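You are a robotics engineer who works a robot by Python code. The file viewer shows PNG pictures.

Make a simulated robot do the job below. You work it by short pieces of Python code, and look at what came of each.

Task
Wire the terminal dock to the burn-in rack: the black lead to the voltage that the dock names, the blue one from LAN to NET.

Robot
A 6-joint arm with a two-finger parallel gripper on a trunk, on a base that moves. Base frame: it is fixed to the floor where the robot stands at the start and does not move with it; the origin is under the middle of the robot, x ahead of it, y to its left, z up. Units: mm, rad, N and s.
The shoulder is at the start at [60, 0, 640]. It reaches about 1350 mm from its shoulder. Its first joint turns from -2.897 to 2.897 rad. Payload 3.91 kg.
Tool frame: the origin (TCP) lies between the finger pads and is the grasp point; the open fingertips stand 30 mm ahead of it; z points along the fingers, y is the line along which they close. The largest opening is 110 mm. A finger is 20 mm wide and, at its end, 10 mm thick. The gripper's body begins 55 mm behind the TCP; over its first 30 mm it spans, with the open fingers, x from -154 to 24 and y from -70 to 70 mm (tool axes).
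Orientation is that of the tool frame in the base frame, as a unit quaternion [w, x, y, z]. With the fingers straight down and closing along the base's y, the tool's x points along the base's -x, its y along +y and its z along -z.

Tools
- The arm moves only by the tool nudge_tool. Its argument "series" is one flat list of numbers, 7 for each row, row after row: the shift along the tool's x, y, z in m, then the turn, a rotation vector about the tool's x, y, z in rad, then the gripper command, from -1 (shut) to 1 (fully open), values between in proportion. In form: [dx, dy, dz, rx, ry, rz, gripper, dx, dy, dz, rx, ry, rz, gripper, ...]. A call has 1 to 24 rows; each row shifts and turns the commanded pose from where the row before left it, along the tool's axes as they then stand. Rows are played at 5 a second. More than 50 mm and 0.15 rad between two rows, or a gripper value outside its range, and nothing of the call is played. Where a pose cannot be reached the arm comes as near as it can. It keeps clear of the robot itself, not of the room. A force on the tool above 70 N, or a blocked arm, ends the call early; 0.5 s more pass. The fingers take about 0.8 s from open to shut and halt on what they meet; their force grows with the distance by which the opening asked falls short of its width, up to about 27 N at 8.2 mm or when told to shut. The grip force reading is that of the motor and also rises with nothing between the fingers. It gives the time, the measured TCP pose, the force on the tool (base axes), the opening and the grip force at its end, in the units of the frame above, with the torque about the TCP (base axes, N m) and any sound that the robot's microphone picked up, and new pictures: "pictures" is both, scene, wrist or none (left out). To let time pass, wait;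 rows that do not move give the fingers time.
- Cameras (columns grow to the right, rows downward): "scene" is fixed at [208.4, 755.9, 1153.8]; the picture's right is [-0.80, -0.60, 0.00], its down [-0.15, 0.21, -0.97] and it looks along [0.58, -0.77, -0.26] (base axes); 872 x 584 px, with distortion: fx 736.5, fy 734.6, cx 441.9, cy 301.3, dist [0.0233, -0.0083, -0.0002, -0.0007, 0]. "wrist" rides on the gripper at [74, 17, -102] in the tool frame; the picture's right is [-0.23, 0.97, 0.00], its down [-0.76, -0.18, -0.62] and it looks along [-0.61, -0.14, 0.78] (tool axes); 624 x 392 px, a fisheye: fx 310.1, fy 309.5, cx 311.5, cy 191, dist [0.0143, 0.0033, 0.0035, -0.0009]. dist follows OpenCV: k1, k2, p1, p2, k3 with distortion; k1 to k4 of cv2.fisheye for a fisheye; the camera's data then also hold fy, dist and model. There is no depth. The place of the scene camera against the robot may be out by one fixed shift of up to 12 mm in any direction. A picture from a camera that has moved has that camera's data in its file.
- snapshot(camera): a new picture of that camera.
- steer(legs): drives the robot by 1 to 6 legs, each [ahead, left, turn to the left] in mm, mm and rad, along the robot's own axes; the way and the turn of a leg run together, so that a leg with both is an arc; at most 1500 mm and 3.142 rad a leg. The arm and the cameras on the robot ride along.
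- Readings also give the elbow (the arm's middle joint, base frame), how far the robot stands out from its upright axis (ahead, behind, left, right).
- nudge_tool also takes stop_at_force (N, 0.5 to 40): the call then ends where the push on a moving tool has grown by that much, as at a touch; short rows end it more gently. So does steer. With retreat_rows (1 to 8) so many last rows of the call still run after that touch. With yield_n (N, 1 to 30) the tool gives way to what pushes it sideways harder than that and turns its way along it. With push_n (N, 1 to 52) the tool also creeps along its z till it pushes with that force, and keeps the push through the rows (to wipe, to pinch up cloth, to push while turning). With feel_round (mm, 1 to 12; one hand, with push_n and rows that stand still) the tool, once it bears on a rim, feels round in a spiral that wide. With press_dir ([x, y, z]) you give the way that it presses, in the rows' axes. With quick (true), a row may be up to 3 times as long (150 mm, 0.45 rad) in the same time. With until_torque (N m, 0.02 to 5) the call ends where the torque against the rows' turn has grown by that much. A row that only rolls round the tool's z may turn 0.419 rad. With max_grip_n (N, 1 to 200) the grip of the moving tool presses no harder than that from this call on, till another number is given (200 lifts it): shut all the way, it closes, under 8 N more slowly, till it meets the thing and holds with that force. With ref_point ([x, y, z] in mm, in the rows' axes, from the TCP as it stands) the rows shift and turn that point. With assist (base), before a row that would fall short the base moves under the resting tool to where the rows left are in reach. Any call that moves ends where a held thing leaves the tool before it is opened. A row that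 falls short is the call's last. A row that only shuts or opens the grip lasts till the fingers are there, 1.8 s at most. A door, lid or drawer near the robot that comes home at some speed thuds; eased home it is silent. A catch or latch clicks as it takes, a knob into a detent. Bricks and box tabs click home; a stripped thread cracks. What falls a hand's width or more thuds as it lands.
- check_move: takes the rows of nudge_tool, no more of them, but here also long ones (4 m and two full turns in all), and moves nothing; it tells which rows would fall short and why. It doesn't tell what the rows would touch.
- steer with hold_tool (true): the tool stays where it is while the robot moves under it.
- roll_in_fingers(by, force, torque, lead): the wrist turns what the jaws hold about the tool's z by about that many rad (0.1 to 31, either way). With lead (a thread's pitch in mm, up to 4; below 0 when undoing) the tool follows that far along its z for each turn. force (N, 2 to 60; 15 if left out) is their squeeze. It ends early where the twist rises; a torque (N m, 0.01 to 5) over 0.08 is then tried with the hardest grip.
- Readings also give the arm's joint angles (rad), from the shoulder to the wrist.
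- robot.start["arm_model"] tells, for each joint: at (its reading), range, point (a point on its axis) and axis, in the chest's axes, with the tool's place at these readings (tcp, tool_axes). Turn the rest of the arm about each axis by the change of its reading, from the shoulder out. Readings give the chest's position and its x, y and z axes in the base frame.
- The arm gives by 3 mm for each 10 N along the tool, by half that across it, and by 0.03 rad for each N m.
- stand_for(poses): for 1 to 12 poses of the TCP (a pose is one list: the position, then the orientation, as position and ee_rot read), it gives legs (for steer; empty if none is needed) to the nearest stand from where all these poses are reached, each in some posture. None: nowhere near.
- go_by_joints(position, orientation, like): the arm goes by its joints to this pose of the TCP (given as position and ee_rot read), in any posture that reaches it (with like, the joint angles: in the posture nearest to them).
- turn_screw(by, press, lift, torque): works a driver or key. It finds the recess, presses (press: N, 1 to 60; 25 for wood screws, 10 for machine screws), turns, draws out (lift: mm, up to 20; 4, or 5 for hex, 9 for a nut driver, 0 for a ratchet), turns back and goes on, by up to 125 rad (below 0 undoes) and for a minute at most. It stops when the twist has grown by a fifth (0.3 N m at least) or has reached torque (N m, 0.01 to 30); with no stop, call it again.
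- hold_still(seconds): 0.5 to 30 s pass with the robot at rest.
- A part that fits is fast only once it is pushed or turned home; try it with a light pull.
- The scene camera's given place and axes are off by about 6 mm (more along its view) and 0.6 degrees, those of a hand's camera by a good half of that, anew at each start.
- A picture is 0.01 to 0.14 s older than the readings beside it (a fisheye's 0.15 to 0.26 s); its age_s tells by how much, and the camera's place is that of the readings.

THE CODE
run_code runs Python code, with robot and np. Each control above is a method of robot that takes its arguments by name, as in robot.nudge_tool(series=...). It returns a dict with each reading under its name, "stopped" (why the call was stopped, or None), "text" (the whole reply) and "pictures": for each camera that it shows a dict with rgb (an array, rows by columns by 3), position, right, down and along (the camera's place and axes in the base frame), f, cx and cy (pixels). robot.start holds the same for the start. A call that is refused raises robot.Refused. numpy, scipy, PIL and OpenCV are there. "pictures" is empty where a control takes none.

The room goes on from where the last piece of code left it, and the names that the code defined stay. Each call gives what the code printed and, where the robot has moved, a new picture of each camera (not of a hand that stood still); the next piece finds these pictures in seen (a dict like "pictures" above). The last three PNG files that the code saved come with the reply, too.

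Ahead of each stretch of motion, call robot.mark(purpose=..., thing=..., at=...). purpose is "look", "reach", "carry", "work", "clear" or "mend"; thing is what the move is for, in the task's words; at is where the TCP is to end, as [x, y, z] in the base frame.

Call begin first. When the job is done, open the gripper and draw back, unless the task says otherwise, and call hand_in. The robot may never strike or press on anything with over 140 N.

Request:
begin()

```text
The code runs in /workdir/runs/start0.
time: 0.0
position: [467.9, 368.5, 1179.0]
ee_rot: [0.0, 0.0, 1.0, 0.0]
wrist_force: [1.0, 0.4, 0.3]
ft_torque: [-0.01, 0.0, 0.02]
width: 110.1
grip_force: 0.1
joint angles: [-0.737, -0.045, 0.0, 1.421, 0.0, 1.766, 0.737]
elbow: [74.3, 13.1, 1233.7]
robot x, y, heading: [3.3, 2.2, 0.004]
stands out: [624.0, 305.0, 439.0, 305.0]
chest position: [60.6, 0.2, 639.5]
chest axes: [[1.0, 0.0, -0.0023], [0.0, 1.0, -0.0012], [0.0023, 0.0012, 1.0]]
at 0 s; pictures: scene, wrist
```

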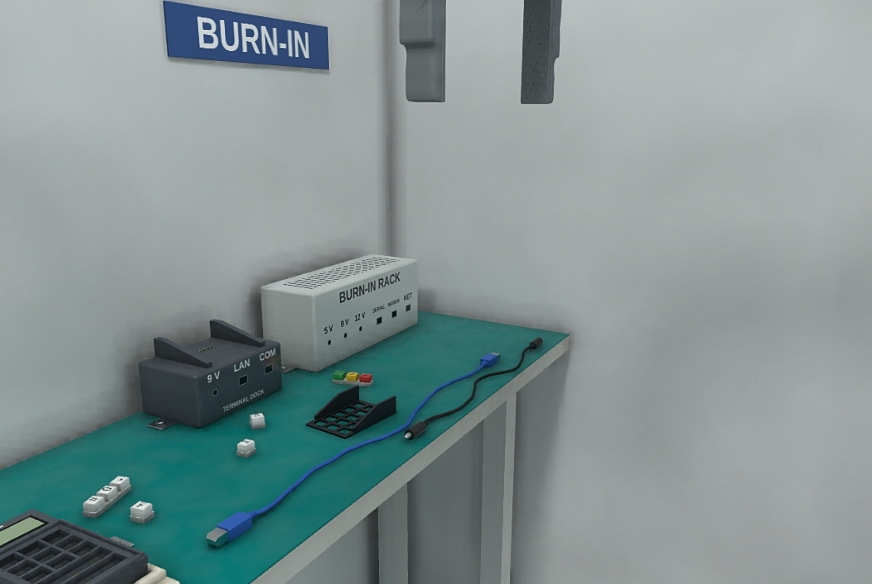

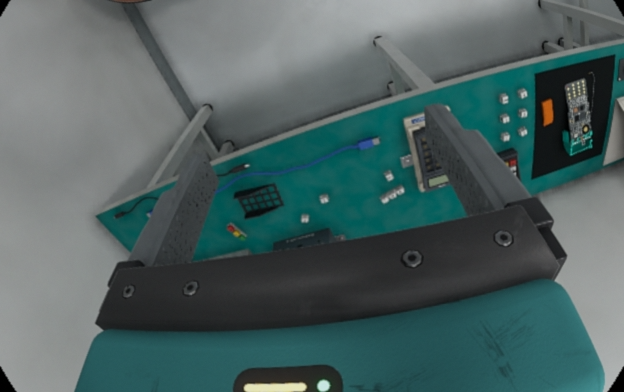

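```python
import cv2, os
from PIL import Image
s=robot.start
for k,v in s.items():
    if k!='pictures': print(k, v)
for c,p in s['pictures'].items():
    print(c,{k:(v if k!='rgb' else v.shape) for k,v in p.items()})
print(os.getcwd(), os.listdir('.'))
sc=s['pictures']['scene']['rgb']
def crop(img,x0,y0,x1,y1,k,name):
    c=cv2.resize(img[y0:y1,x0:x1],None,fx=k,fy=k,interpolation=cv2.INTER_CUBIC)
    Image.fromarray(c).save(name)
crop(sc,120,240,440,450,4,'a.png')
crop(sc,380,320,580,460,6,'b.png')
crop(s['pictures']['wrist']['rgb'],80,100,440,280,4,'c.png')
```

```text
stopped None
text time: 0.0
position: [467.9, 368.5, 1179.0]
ee_rot: [0.0, 0.0, 1.0, 0.0]
wrist_force: [1.0, 0.4, 0.3]
ft_torque: [-0.01, 0.0, 0.02]
width: 110.1
grip_force: 0.1
joint angles: [-0.737, -0.045, 0.0, 1.421, 0.0, 1.766, 0.737]
elbow: [74.3, 13.1, 1233.7]
robot x, y, heading: [3.3, 2.2, 0.004]
stands out: [624.0, 305.0, 439.0, 305.0]
chest position: [60.6, 0.2, 639.5]
chest axes: [[1.0, 0.0, -0.0023], [0.0, 1.0, -0.0012], [0.0023, 0.0012, 1.0]]
time 0.0
position [467.9, 368.5, 1179.0]
ee_rot [0.0, 0.0, 1.0, 0.0]
wrist_force [1.0, 0.4, 0.3]
ft_torque [-0.01, 0.0, 0.02]
width 110.1
grip_force 0.1
joint angles [-0.737, -0.045, 0.0, 1.421, 0.0, 1.766, 0.737]
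elbow [74.3, 13.1, 1233.7]
robot x, y, heading [3.3, 2.2, 0.004]
stands out [624.0, 305.0, 439.0, 305.0]
chest position [60.6, 0.2, 639.5]
chest axes [[1.0, 0.0, -0.0023], [0.0, 1.0, -0.0012], [0.0023, 0.0012, 1.0]]
arm_model {'at': [-0.73705, -0.0459, 0.0, 1.42017, -0.00035, 1.76558, 0.73723], 'range': [[-2.86234, 2.86234], [-1.46608, 2.05949], [0.0, 0.0], [0.03491, 2.56563], [-2.86234, 2.86234], [-2.00713, 2.00713], [-3.00197, 3.00197]], 'point': [[-1.1, -0.6, -149.3], [-1.5, -0.8, 0.7], [-7.9, -6.5, 178.3], [11.3, 11.3, 595.0], [131.6, 120.5, 674.9], [401.6, 365.7, 748.5], [401.9, 365.9, 678.5]], 'axis': [[0.0023, 0.0012, -1.0], [-0.6721, 0.7405, -0.0006], [0.0, 0.0, 0.0], [-0.6721, 0.7405, -0.0006], [0.7258, 0.6589, 0.1977], [-0.6721, 0.7405, -0.001], [0.0038, 0.0021, -1.0]], 'slides': [False, False, False, False, False, False, False], 'tcp': [402.4, 366.2, 543.5], 'tool_axes': [[-1.0, 0.0003, -0.0038], [0.0003, 1.0, 0.0021], [0.0038, 0.0021, -1.0]]}
scene {'position': array([ 208.4,  755.9, 1153.8]), 'right': array([-0.8003, -0.5996,  0.    ]), 'down': array([-0.1547,  0.2065, -0.9661]), 'along': array([ 0.5793, -0.7732, -0.258 ]), 'f': 736.5, 'cx': 441.9, 'cy': 301.3, 'fy': 734.6, 'dist': array([ 0.0233, -0.0083, -0.0002, -0.0007,  0.    ]), 'model': 'radial', 'age_s': 0.052, 'rgb': (584, 872, 3)}
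wrist {'position': array([ 393.9,  386.8, 1281.1]), 'right': array([ 2.277e-01,  9.738e-01, -8.000e-04]), 'down': array([ 0.7622, -0.1776,  0.6225]), 'along': array([ 0.606 , -0.1423, -0.7827]), 'f': 310.1, 'cx': 311.5, 'cy': 191.0, 'fy': 309.5, 'dist': array([ 0.0143,  0.0033,  0.0035, -0.0009]), 'model': 'fisheye', 'age_s': 0.214, 'rgb': (392, 624, 3)}
/workdir/runs/start0 ['now.json', '.link', '.new', '.mark', '.shown', 'printed.txt', 'pics']
at 0 s; pictures: a.png, b.png, c.png
```

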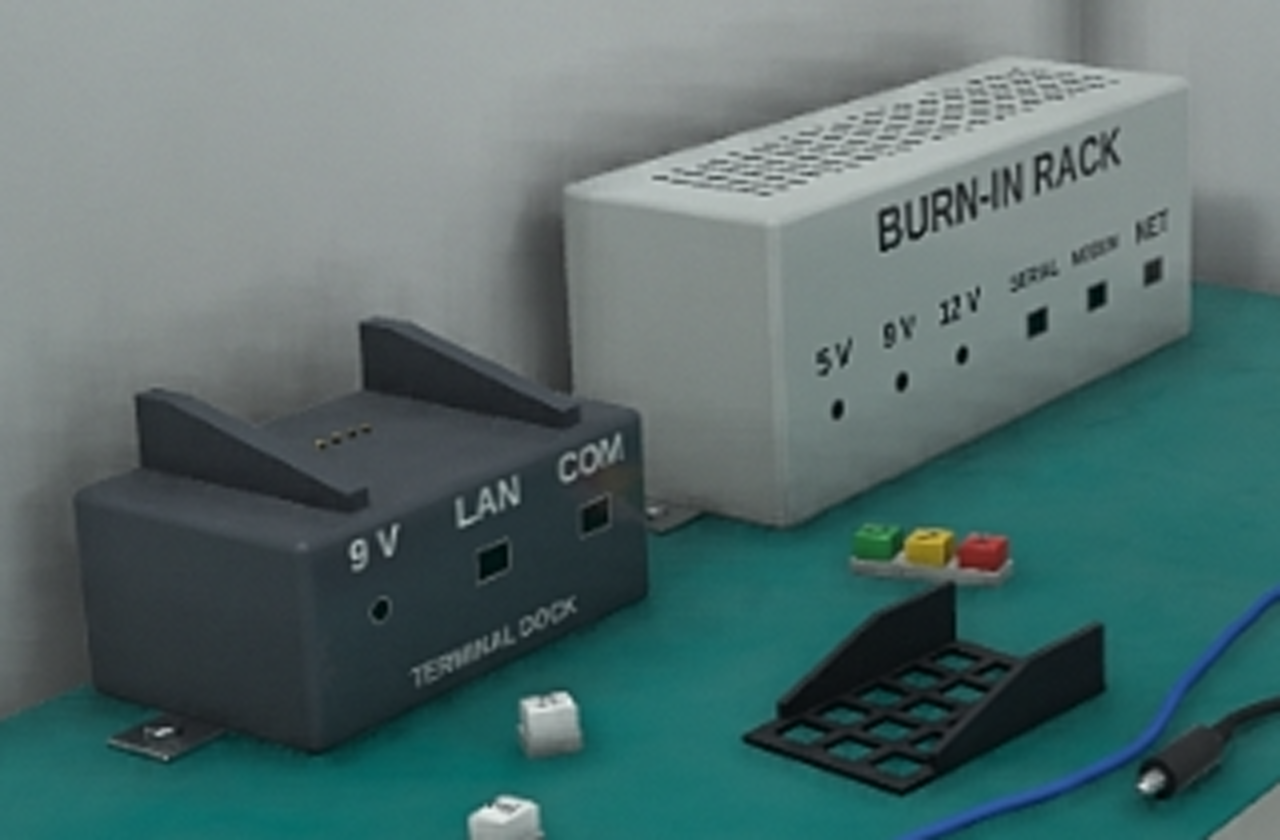

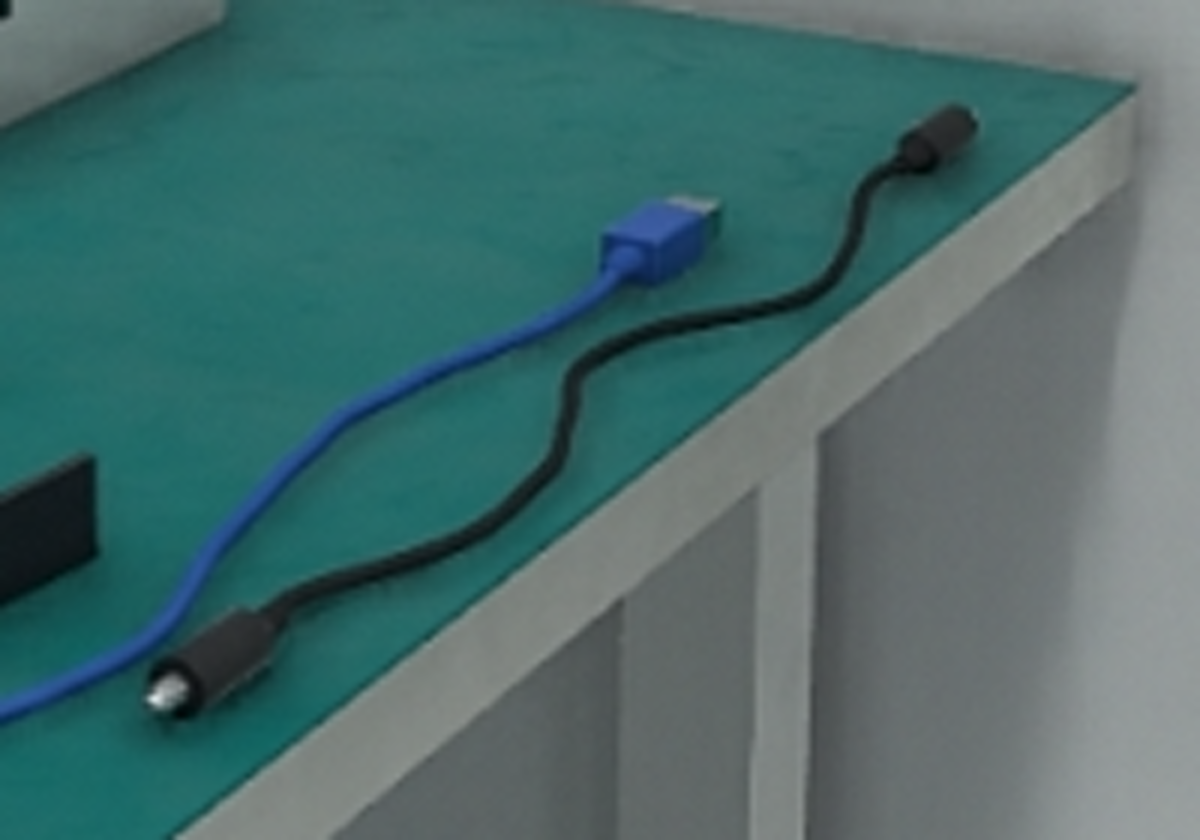

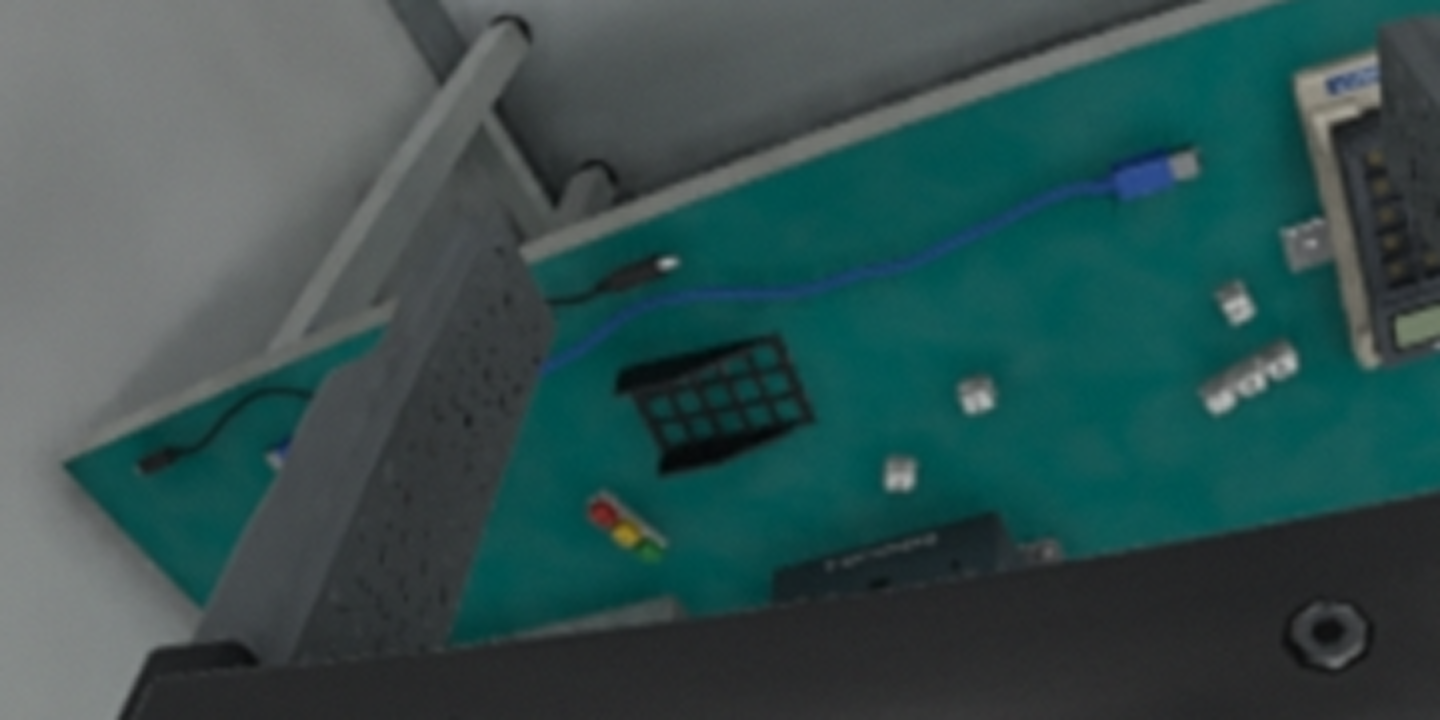

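```python
from scipy.spatial.transform import Rotation as Rot
from scipy.optimize import least_squares
np.set_printoptions(precision=3,suppress=True,linewidth=150)
def Kof(p): return np.array([[p['f'],0,p['cx']],[0,p['fy'],p['cy']],[0,0,1.]])
def Rc(p):
    M=np.array([p['right'],p['down'],p['along']],float).T
    u,_,vt=np.linalg.svd(M); return u@vt
def ray(p,uv):
    a=np.array(uv,float).reshape(1,1,2)
    if p['model']=='fisheye':
        x=(uv[0]-p['cx'])/p['f']; y=(uv[1]-p['cy'])/p['fy']; td=np.hypot(x,y); t=td; k=p['dist']
        for _ in range(20): t=td/(1+k[0]*t**2+k[1]*t**4+k[2]*t**6+k[3]*t**8)
        d=np.array([np.sin(t)*x/max(td,1e-9),np.sin(t)*y/max(td,1e-9),np.cos(t)])
    else:
        n=cv2.undistortPoints(a,Kof(p),np.array(p['dist'],float))[0,0]; d=np.array([n[0],n[1],1.])
    d=Rc(p)@d; return np.array(p['position'],float), d/np.linalg.norm(d)
def proj(p,X):
    X=np.atleast_2d(np.array(X,float)); c=(X-p['position'])@Rc(p)
    if p['model']=='fisheye':
        r=np.hypot(c[:,0],c[:,1]); t=np.arctan2(r,c[:,2]); k=p['dist']
        td=t*(1+k[0]*t**2+k[1]*t**4+k[2]*t**6+k[3]*t**8)
        o=np.c_[p['cx']+p['f']*td*c[:,0]/np.maximum(r,1e-9), p['cy']+p['fy']*td*c[:,1]/np.maximum(r,1e-9)]
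    else:
        o=cv2.projectPoints(c,np.zeros(3),np.zeros(3),Kof(p),np.array(p['dist'],float))[0][:,0]
    return o if len(o)>1 else o[0]
def tri(obs):
    A=np.zeros((3,3));b=np.zeros(3);rs=[ray(p,uv) for p,uv in obs]
    for o,d in rs:
        M=np.eye(3)-np.outer(d,d);A+=M;b+=M@o
    X=np.linalg.solve(A,b)
    return X,[round(float(np.linalg.norm(np.cross(X-o,d))),1) for o,d in rs]
def onz(p,uv,z):
    o,d=ray(p,uv); return o+d*(z-o[2])/d[2]
def onplane(p,uv,P0,n):
    o,d=ray(p,uv); return o+d*np.dot(np.array(P0)-o,n)/np.dot(d,n)
S0=s['pictures']['scene'];W0=s['pictures']['wrist']
fa=lambda x,y:(120+(x+.5)/4-.5,240+(y+.5)/4-.5)
fb=lambda x,y:(380+(x+.5)/6-.5,320+(y+.5)/6-.5)
fc=lambda x,y:(80+(x+.5)/4-.5,100+(y+.5)/4-.5)
pairs={'corner':(fb(1135,86),fc(63,462)),'blk1 tip':(fb(160,697),fc(676,262)),'blk2 body':(fb(940,137),fc(158,461)),
'red':(fa(983,545),fc(602,515)),'green':(fa(877,535),fc(650,551)),'key':(fa(548,703),fc(900,478)),'blue1 body':((235,521),fc(1143,178)),
'dock bottom L':(fa(322,750),fc(997,514)),'dock bottom R':(fa(648,597),fc(775,570)),'grid corner':(fa(903,793),fc(778,335)),'grid corner2':(fa(745,740),fc(815,420)),'LAN':(fa(493,560),fc(880,584))}
for k,(a,b) in pairs.items(): print(k,*tri([(S0,a),(W0,b)]))
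crop(sc,190,490,290,560,10,'a.png')
```

```text
corner [ 713.71  -249.69   804.734] [1.2, 1.2]
blk1 tip [670.146 203.279 813.743] [0.4, 0.4]
blk2 body [ 722.587 -161.995  812.008] [1.5, 1.5]
red [814.274 107.529 819.082] [1.4, 1.4]
green [845.155 123.93  820.482] [1.3, 1.3]
key [822.232 273.559 820.544] [2.6, 2.6]
blue1 body [676.131 418.064 814.899] [1.7, 1.7]
dock bottom L [869.542 314.814 809.268] [1.4, 1.4]
dock bottom R [887.905 182.419 807.621] [1.4, 1.4]
grid corner [727.415 234.991 806.651] [0.8, 0.8]
grid corner2 [784.418 237.615 807.089] [1.8, 1.8]
LAN [874.181 249.604 843.502] [2.1, 2.1]
at 0 s; pictures: a.png
```

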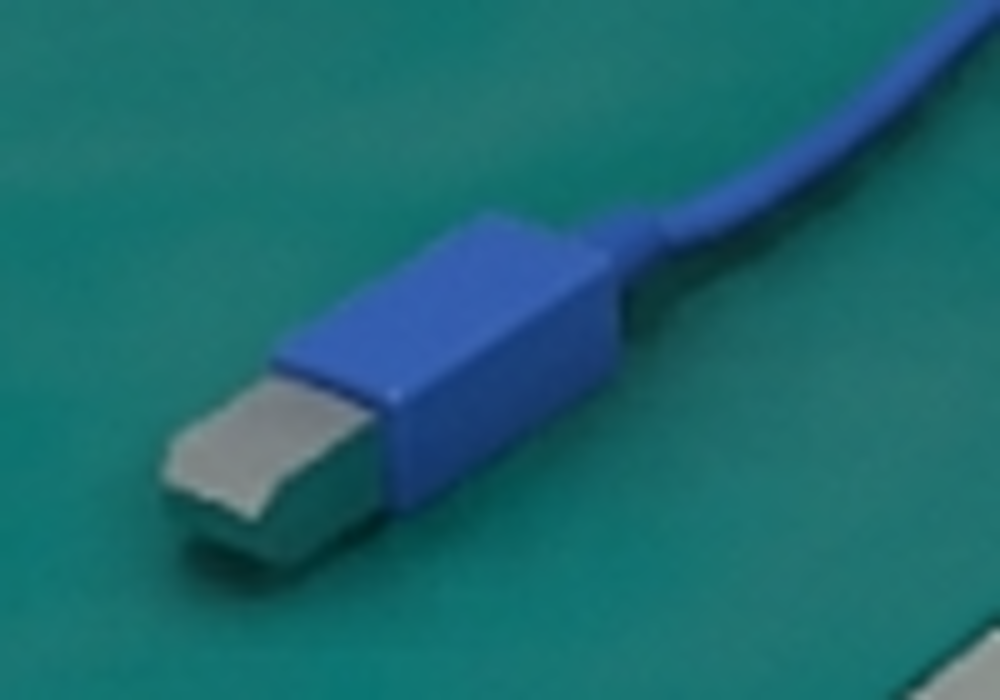

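```python
ZT=807
def topmap(p,z,x0,x1,y0,y1,k,name=None,step=50):
    xs=np.arange(x1,x0,-1/k); ys=np.arange(y1,y0,-1/k)
    Y,X=np.meshgrid(ys,xs); uv=proj(p,np.c_[X.ravel(),Y.ravel(),np.full(X.size,z)]).reshape(X.shape+(2,)).astype(np.float32)
    im=cv2.remap(p['rgb'],uv[...,0],uv[...,1],cv2.INTER_CUBIC).copy()
    for x in np.arange(np.ceil(x0/step)*step,x1,step):
        r=int((x1-x)*k); cv2.line(im,(0,r),(15,r),(255,255,0),1); cv2.putText(im,str(int(x)),(16,r+4),0,0.4,(255,255,0))
        for y in np.arange(np.ceil(y0/step)*step,y1,step):
            cv2.circle(im,(int((y1-y)*k),r),1,(255,255,0),-1)
    for y in np.arange(np.ceil(y0/step)*step,y1,step):
        c=int((y1-y)*k); cv2.line(im,(c,0),(c,15),(255,255,0),1); cv2.putText(im,str(int(y)),(c-12,28),0,0.4,(255,255,0))
    if name: Image.fromarray(im).save(name)
    return im
topmap(S0,ZT,600,1050,-300,550,1.6,'a.png'); topmap(W0,ZT,600,1050,-300,550,1.6,'b.png')
dL=onz(S0,fa(322,750),ZT);dR=onz(S0,fa(648,597),ZT);dB=onz(S0,fa(95,690),ZT)
rL=onz(S0,fa(785,527),ZT);rR=onz(S0,fa(1192,333),ZT)
print(dL,dR,dB,rL,rR)
def nrm(a,b):
    d=(a-b)/np.linalg.norm(a-b); return np.array([d[1],-d[0],0])
nd=nrm(dL,dR);nr=nrm(rL,rR);print(nd,nr)
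for k,uv in {'9V':(380,609),'LAN':(493,561),'COM':(595,515)}.items(): print(k,onplane(S0,fa(*uv),dL,nd))
for k,uv in {'5V':(838,409),'9V':(902,381),'12':(962,355),'ser':(1037,322),'mod':(1097,296),'net':(1153,271)}.items(): print(k,onplane(S0,fa(*uv),rL,nr))
print('top',onplane(S0,fa(775,222),rL,nr),onplane(S0,fa(305,545),dL,nd))
print('edge',onz(S0,(570,334),ZT),onz(S0,(250,583),ZT))
print('back edge',onz(S0,(0,469),ZT),onz(S0,(140,412),ZT),onz(S0,(420,311),ZT))
```

```text
[876.347 311.63  807.   ] [891.489 180.977 807.   ] [964.438 325.507 807.   ] [903.149 110.958 807.   ] [ 936.334 -149.129  807.   ]
[0.993 0.115 0.   ] [0.992 0.127 0.   ]
9V [879.161 287.353 840.392]
LAN [884.163 244.187 840.327]
COM [889.085 201.714 841.109]
5V [907.026  80.57  840.018]
9V [911.606  44.675 840.101]
12 [916.16    8.986 840.089]
ser [922.243 -38.69  840.266]
mod [927.452 -79.517 840.256]
net [ 932.618 -120.007  840.549]
top [903.419 108.845 912.6  ] [876.405 311.13  867.46 ]
edge [ 707.578 -244.45   807.   ] [611.02  457.673 807.   ]
back edge [950.448 486.731 807.   ] [967.907 327.625 807.   ] [ 978.216 -208.077  807.   ]
at 0 s; pictures: a.png, b.png
```

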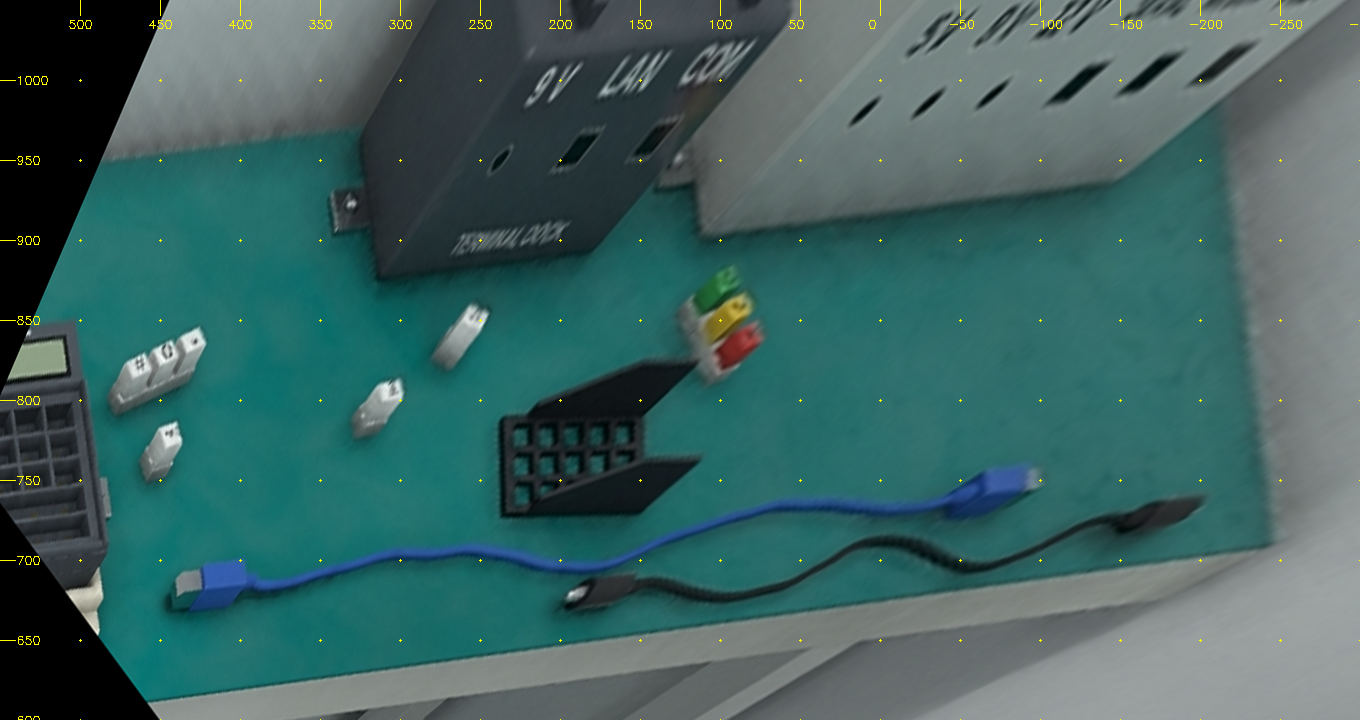

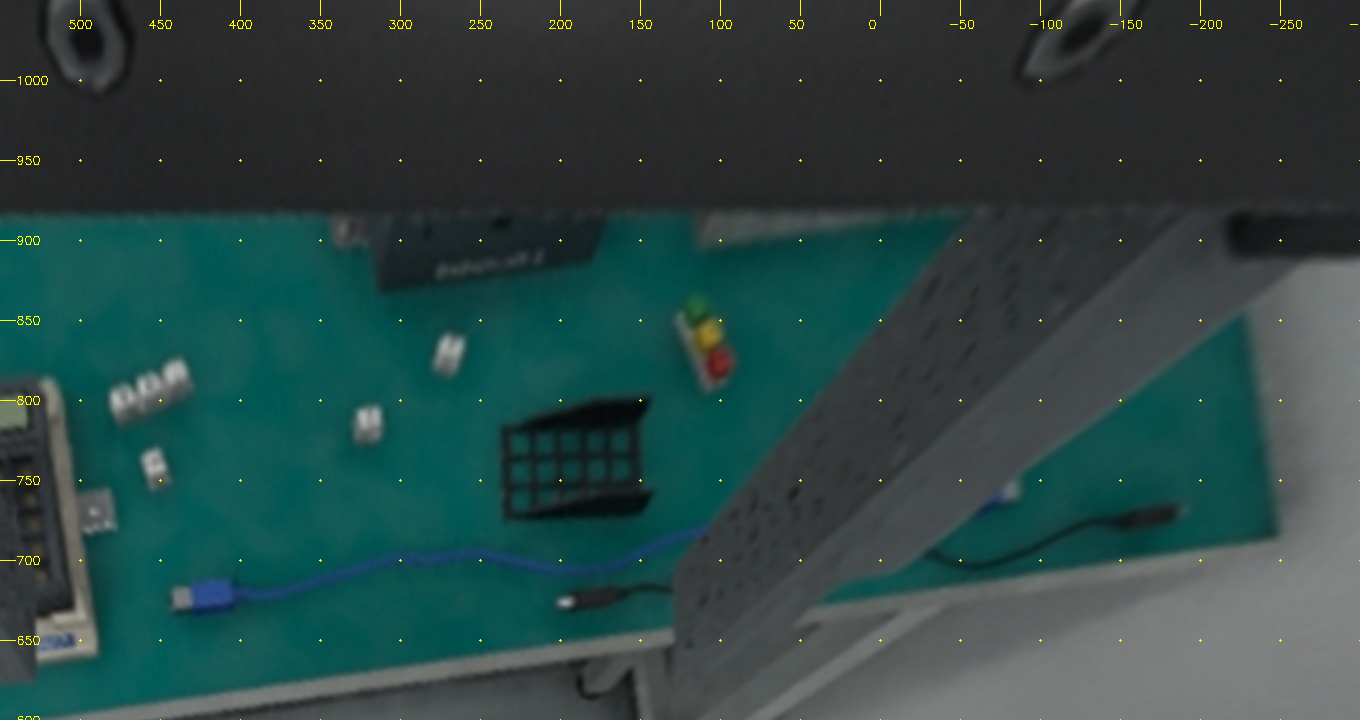

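```python
crop(W0['rgb'],90,0,290,180,5,'a.png')
crop(S0['rgb'],340,0,620,360,3,'b.png')
crop(W0['rgb'],340,0,624,130,4,'c.png')
for uv in [(124,5),(160,70),(190,115),(135,5),(170,70)]: print(uv,onz(W0,uv,0),onz(W0,uv,80))
for uv in [(208,107),(229,144),(379,40),(391,85)]: print('foot',onz(W0,uv,0))
print(ray(S0,(392,100)),ray(S0,(393,240)))
def toolR(head,tilt):
    f=np.array([np.cos(head),np.sin(head),0]);u=np.array([0,0,1.])
    z=f*np.sin(tilt)-u*np.cos(tilt); x=-(f*np.cos(tilt)+u*np.sin(tilt)); y=np.cross(z,x)
    return np.c_[x,y,z]
def q2R(q): return Rot.from_quat([q[1],q[2],q[3],q[0]]).as_matrix()
def R2q(R):
    q=Rot.from_matrix(R).as_quat(); return [q[3],q[0],q[1],q[2]]
d2r=np.pi/180
poses=[[723,-150,837]+R2q(toolR(-80*d2r,33*d2r)),[672,170,837]+R2q(toolR(100*d2r,33*d2r)),[676,405,837]+R2q(toolR(95*d2r,33*d2r)),[885,41,860]+R2q(toolR(7*d2r,33*d2r)),[850,283,860]+R2q(toolR(7*d2r,33*d2r)),[905,-124,860]+R2q(toolR(7*d2r,33*d2r))]
print(robot.stand_for(poses=[[float(v) for v in p] for p in poses]))
```

```text
(124, 5) [ 216.527 -393.269    0.   ] [ 227.604 -344.557   80.   ]
(160, 70) [ 559.667 -346.981    0.   ] [ 549.315 -301.159   80.   ]
(190, 115) [ 812.429 -297.031    0.   ] [ 786.293 -254.329   80.   ]
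(135, 5) [ 240.126 -342.014    0.   ] [ 249.729 -296.502   80.   ]
(170, 70) [ 576.664 -299.69     0.   ] [ 565.251 -256.821   80.   ]
foot [ 800.404 -194.657    0.   ]
foot [1011.562 -168.8      0.   ]
foot [681.614 600.786   0.   ]
foot [889.673 624.88    0.   ]
(array([ 208.4,  755.9, 1153.8]), array([ 0.65 , -0.76 ,  0.006])) (array([ 208.4,  755.9, 1153.8]), array([ 0.642, -0.746, -0.176]))
{'stopped': None, 'text': 'legs: []', 'legs': [], 'pictures': {}}
at 0 s; pictures: scene, wrist, a.png, b.png, c.png
```

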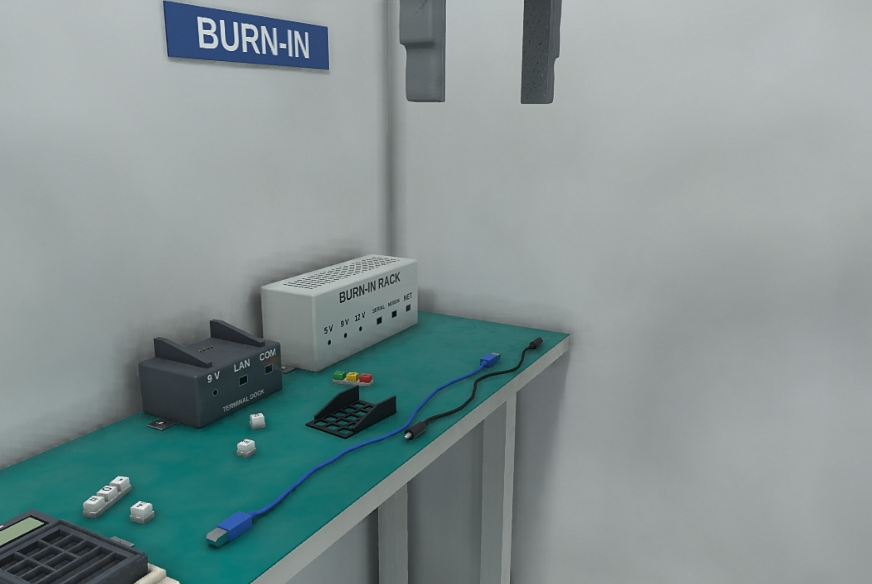

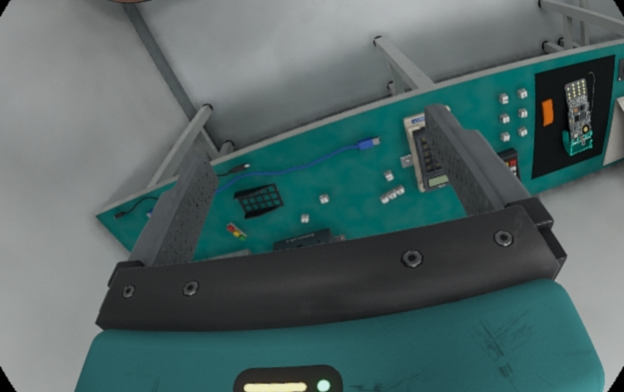

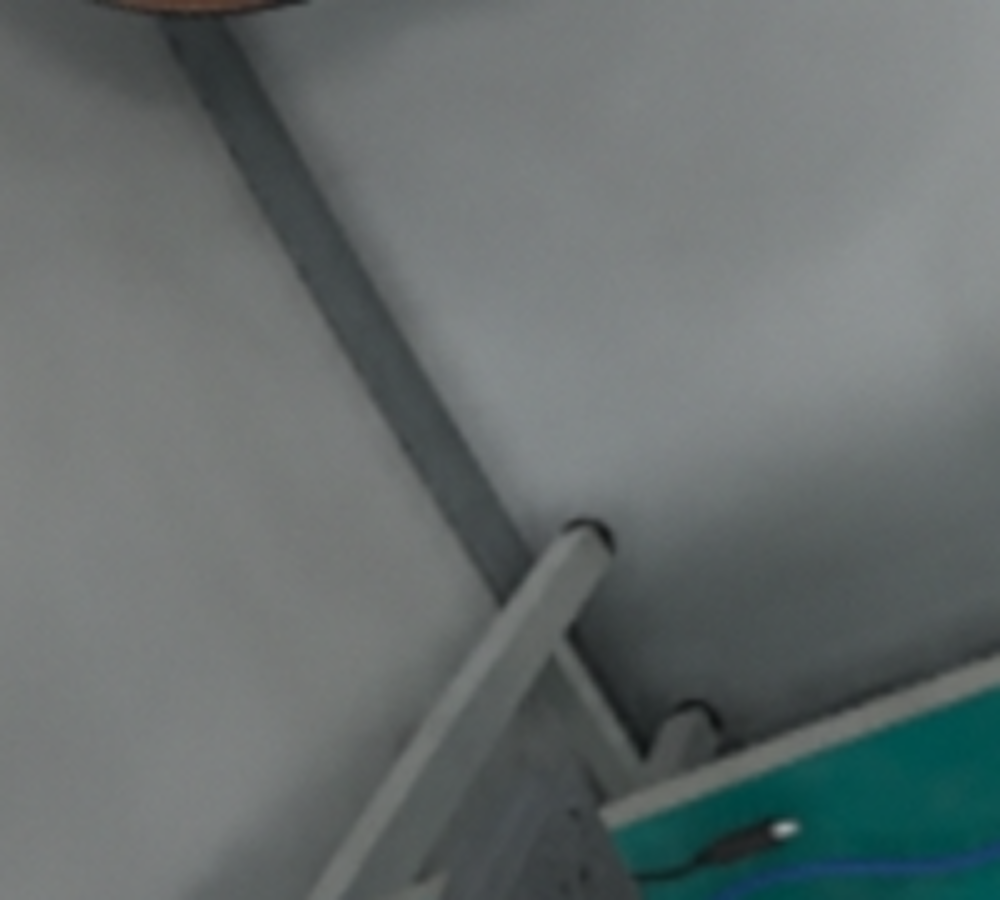

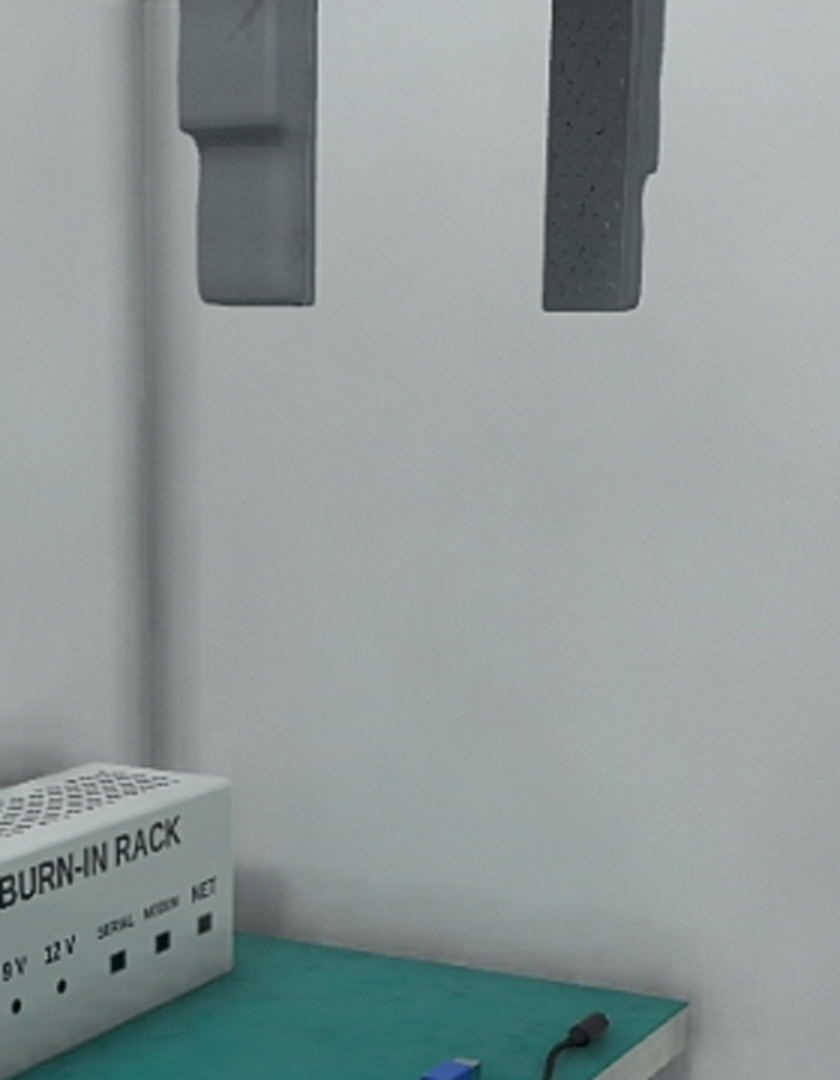

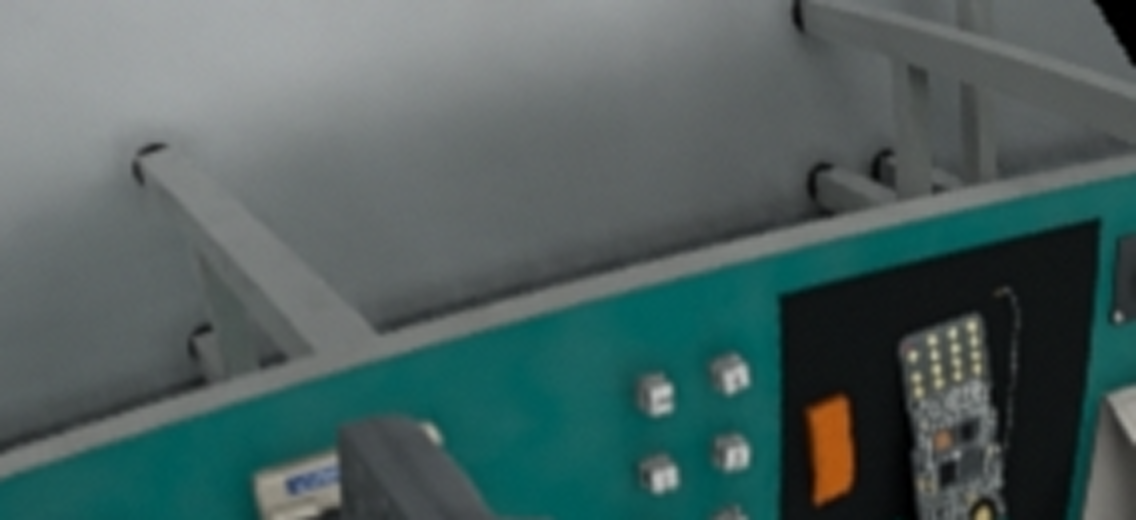

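```python
from scipy.interpolate import CubicSpline, PchipInterpolator
CT=np.array([10,0,30.])   # lowest fingertip corner in the tool frame
LOG=[]; PICS={}
cur={'p':np.array(s['position']),'R':q2R(s['ee_rot']),'w':110.}
def upd(r):
    cur['p']=np.array(r['position'],float);cur['R']=q2R(r['ee_rot']);cur['r']=r;LOG.append({k:v for k,v in r.items() if k!='pictures'})
def state():
    R=cur['R'];y=R[:,1];head=np.arctan2(-y[0],y[1]);f=np.array([np.cos(head),np.sin(head),0])
    return cur['p']+R@CT, head/d2r, np.arctan2(R[:,2]@f,-R[2,2])/d2r
def show(r):
    C,h,t=state()
    print('t',r['time'],'C',C,'head %.2f tilt %.2f roll %.2f'%(h,t,np.arcsin(cur['R'][2,1])/d2r),'F',r['wrist_force'],'T',r['ft_torque'],'w',r['width'],'gf',r['grip_force'],'stop',r['stopped'])
    for l in r['text'].split('\n'):
        if l.split(':')[0] not in ('time','position','ee_rot','wrist_force','ft_torque','width','grip_force','elbow','robot x, y, heading','stands out','chest position','chest axes'): print('   ',l)
def g_of(w): return float(np.clip(w/55-1,-1,1))
def rows_from(poses):
    p,R=cur['p'],cur['R'];out=[]
    for p2,R2,w in poses:
        out+=list(R.T@(p2-p)/1000)+list(Rot.from_matrix(R.T@R2).as_rotvec())+[g_of(w)];p,R=p2,R2
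    return [float(v) for v in out]
def plan(wps,v=40,wv=0.12,nmin=2):
    """wps: [x,y,z,head,tilt,width] of the fingertip corner; smooth path with eased ends"""
    C,h,t=state();W=np.array([list(C)+[h,t,cur['w']]]+[list(w) for w in wps],float)
    d=np.maximum(np.maximum(np.linalg.norm(np.diff(W[:,:3],axis=0),axis=1)/v,np.linalg.norm(np.diff(W[:,3:5],axis=0),axis=1)*d2r/wv),1e-3)
    u=np.r_[0,np.cumsum(d)];f=PchipInterpolator(u,W);uu=np.linspace(0,u[-1],400);Q=f(uu)
    P=np.array([q[:3]-toolR(q[3]*d2r,q[4]*d2r)@CT for q in Q])
    ds=np.maximum(np.linalg.norm(np.diff(P,axis=0),axis=1)/v,np.linalg.norm(np.diff(Q[:,3:5],axis=0),axis=1)*d2r/wv)+1e-9
    S=np.r_[0,np.cumsum(ds)];n=max(nmin,int(np.ceil(S[-1]+2)))
    sp=np.minimum(1,np.minimum(np.arange(1,n+1),np.arange(n,0,-1))/3.);fr=np.cumsum(sp)/sp.sum()
    out=[]
    for q in f(np.interp(fr*S[-1],S,uu)):
        R=toolR(q[3]*d2r,q[4]*d2r);out.append((q[:3]-R@CT,R,q[5]))
    return out
def go(wps,name=None,v=40,wv=0.12,nmin=2,check=False,**kw):
    ps=plan(wps,v,wv,nmin);rows=rows_from(ps);assert len(ps)<=24,len(ps)
    if check: print(len(ps),robot.check_move(series=rows)['text']);return
    r=robot.nudge_tool(series=rows,**kw);cur['w']=ps[-1][2];upd(r);show(r)
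    if name: snap(name)
    return r
def snap(name):
    d={'p':cur['p'].copy(),'R':cur['R'].copy(),'width':cur['r']['width']}
    for c in('scene','wrist'): d[c]=robot.snapshot(camera=c)['pictures'][c]
    PICS[name]=d;return d
def tcp(w): return [float(x) for x in np.array(w[:3])-toolR(w[3]*d2r,w[4]*d2r)@CT]
PICS['0']={'p':cur['p'].copy(),'R':cur['R'].copy(),'scene':S0,'wrist':W0,'width':110.1}
wp=[[660,110,970,-18,34,80]]
go(wp,check=True)
robot.mark(purpose='reach',thing='black lead, right plug',at=tcp([722,-158,808,-80,38,30]))
r=go(wp,'1')
```

```text
12 every row is in reach
t 3.7 C [659.468 110.474 972.455] head -17.99 tilt 34.12 roll 0.23 F [-0.8, -0.1, 0.0] T [-0.01, -0.01, -0.01] w 80.0 gf 0.1 stop None
    joint angles: [-0.298, -0.152, 0.0, 1.915, -0.417, 0.915, 0.794]
    joints allow a turn about the tool's z of: [2.094, -3.665]
at 4 s; pictures: scene, wrist
```

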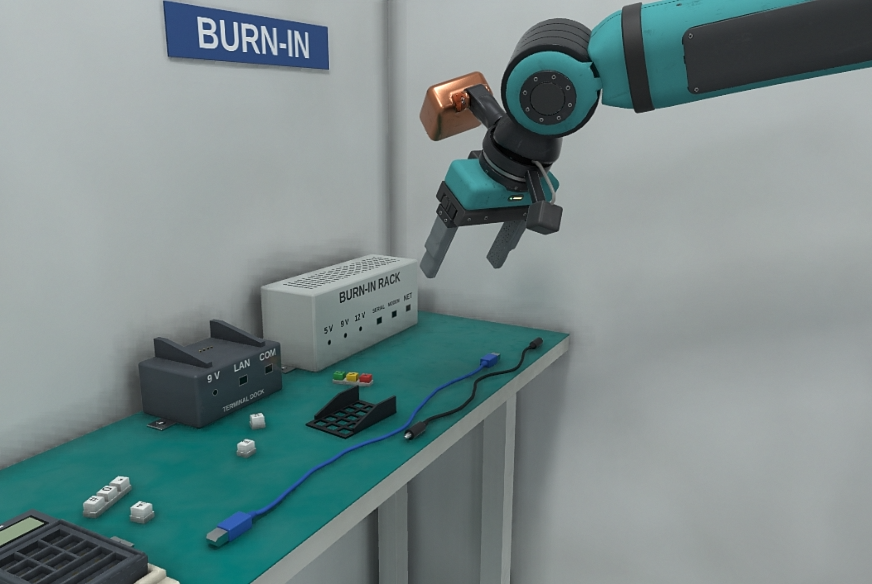

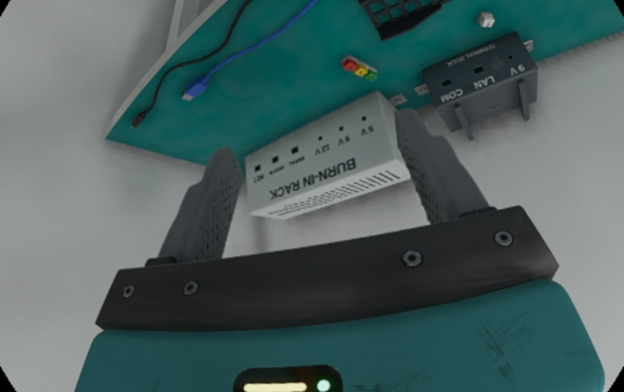

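```python
def cropov(p,x0,y0,x1,y1,k,name,pts=(),lines=(),gain=1.0,ticks=True):
    img=np.clip(p['rgb'].astype(np.float32),0,255)
    img=(255*(img/255)**(1/gain))
    c=np.clip(cv2.resize(img[y0:y1,x0:x1],None,fx=k,fy=k,interpolation=cv2.INTER_CUBIC),0,255).astype(np.uint8).copy()
    T=lambda X:tuple(int(round(v)) for v in (proj(p,X)-[x0,y0]+.5)*k-.5)
    for X in pts: cv2.circle(c,T(X),2,(255,0,0),-1)
    for L in lines:
        for a,b in zip(L[:-1],L[1:]): cv2.line(c,T(a),T(b),(255,255,0),1)
    if ticks:
        st=10 if k>=5 else 20
        for x in range(-(-x0//st)*st,x1,st):
            q=int((x-x0+.5)*k);cv2.line(c,(q,0),(q,6),(255,0,255),1);cv2.putText(c,str(x),(q-10,18),0,0.35,(255,0,255))
        for y in range(-(-y0//st)*st,y1,st):
            q=int((y-y0+.5)*k);cv2.line(c,(0,q),(6,q),(255,0,255),1);cv2.putText(c,str(y),(8,q+4),0,0.35,(255,0,255))
    if name: Image.fromarray(c).save(name)
    return c
def tw(d,X): return d['p']+np.array(X,float)@d['R'].T
d=PICS['1']
L=[tw(d,[[-154,0,-55],[24,0,-55],[24,0,-85],[-154,0,-85],[-154,0,-55]]),tw(d,[[-154,0,-85],[-154,0,-115],[0,0,-115]])]
for sg in(1,-1): L.append(tw(d,[[10,sg*40,-30],[10,sg*40,30],[-10,sg*40,30],[-10,sg*40,-30]]))
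cropov(d['scene'],390,50,620,300,4,'a.png',pts=[d['wrist']['position']],lines=L)
cropov(d['wrist'],200,20,560,230,4,'b.png',lines=L[2:],gain=1.3)
cropov(d['wrist'],100,0,330,160,6,'c.png',gain=1.3)
a=robot.snapshot(camera='wrist');print(a['text']); a=a['pictures']['wrist']
print(np.std(a['rgb'].astype(float)-d['wrist']['rgb']))
for n in '01':
    e=PICS[n];print(e['R'].T@(e['wrist']['position']-e['p']),'\n',e['R'].T@Rc(e['wrist']))
print(r['text'])
```

```text
taken
2.196017359790161
[  74.    18.3 -102.1] 
 [[-0.228 -0.762 -0.606]
 [ 0.974 -0.178 -0.142]
 [ 0.001 -0.622  0.783]]
[  73.09    16.733 -100.778] 
 [[-0.228 -0.761 -0.608]
 [ 0.974 -0.178 -0.143]
 [ 0.001 -0.624  0.781]]
time: 3.7
position: [651.3, 113.0, 1002.9]
ee_rot: [0.29, 0.15, 0.944, -0.044]
wrist_force: [-0.8, -0.1, 0.0]
ft_torque: [-0.01, -0.01, -0.01]
width: 80.0
grip_force: 0.1
joint angles: [-0.298, -0.152, 0.0, 1.915, -0.417, 0.915, 0.794]
elbow: [18.3, -10.6, 1232.1]
joints allow a turn about the tool's z of: [2.094, -3.665]
robot x, y, heading: [3.3, 2.2, 0.004]
stands out: [746.0, 305.0, 305.0, 305.0]
chest position: [60.8, -0.1, 639.3]
chest axes: [[1.0, 0.0, -0.0023], [0.0, 1.0, -0.0004], [0.0023, 0.0004, 1.0]]
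at 4 s; pictures: a.png, b.png, c.png
```

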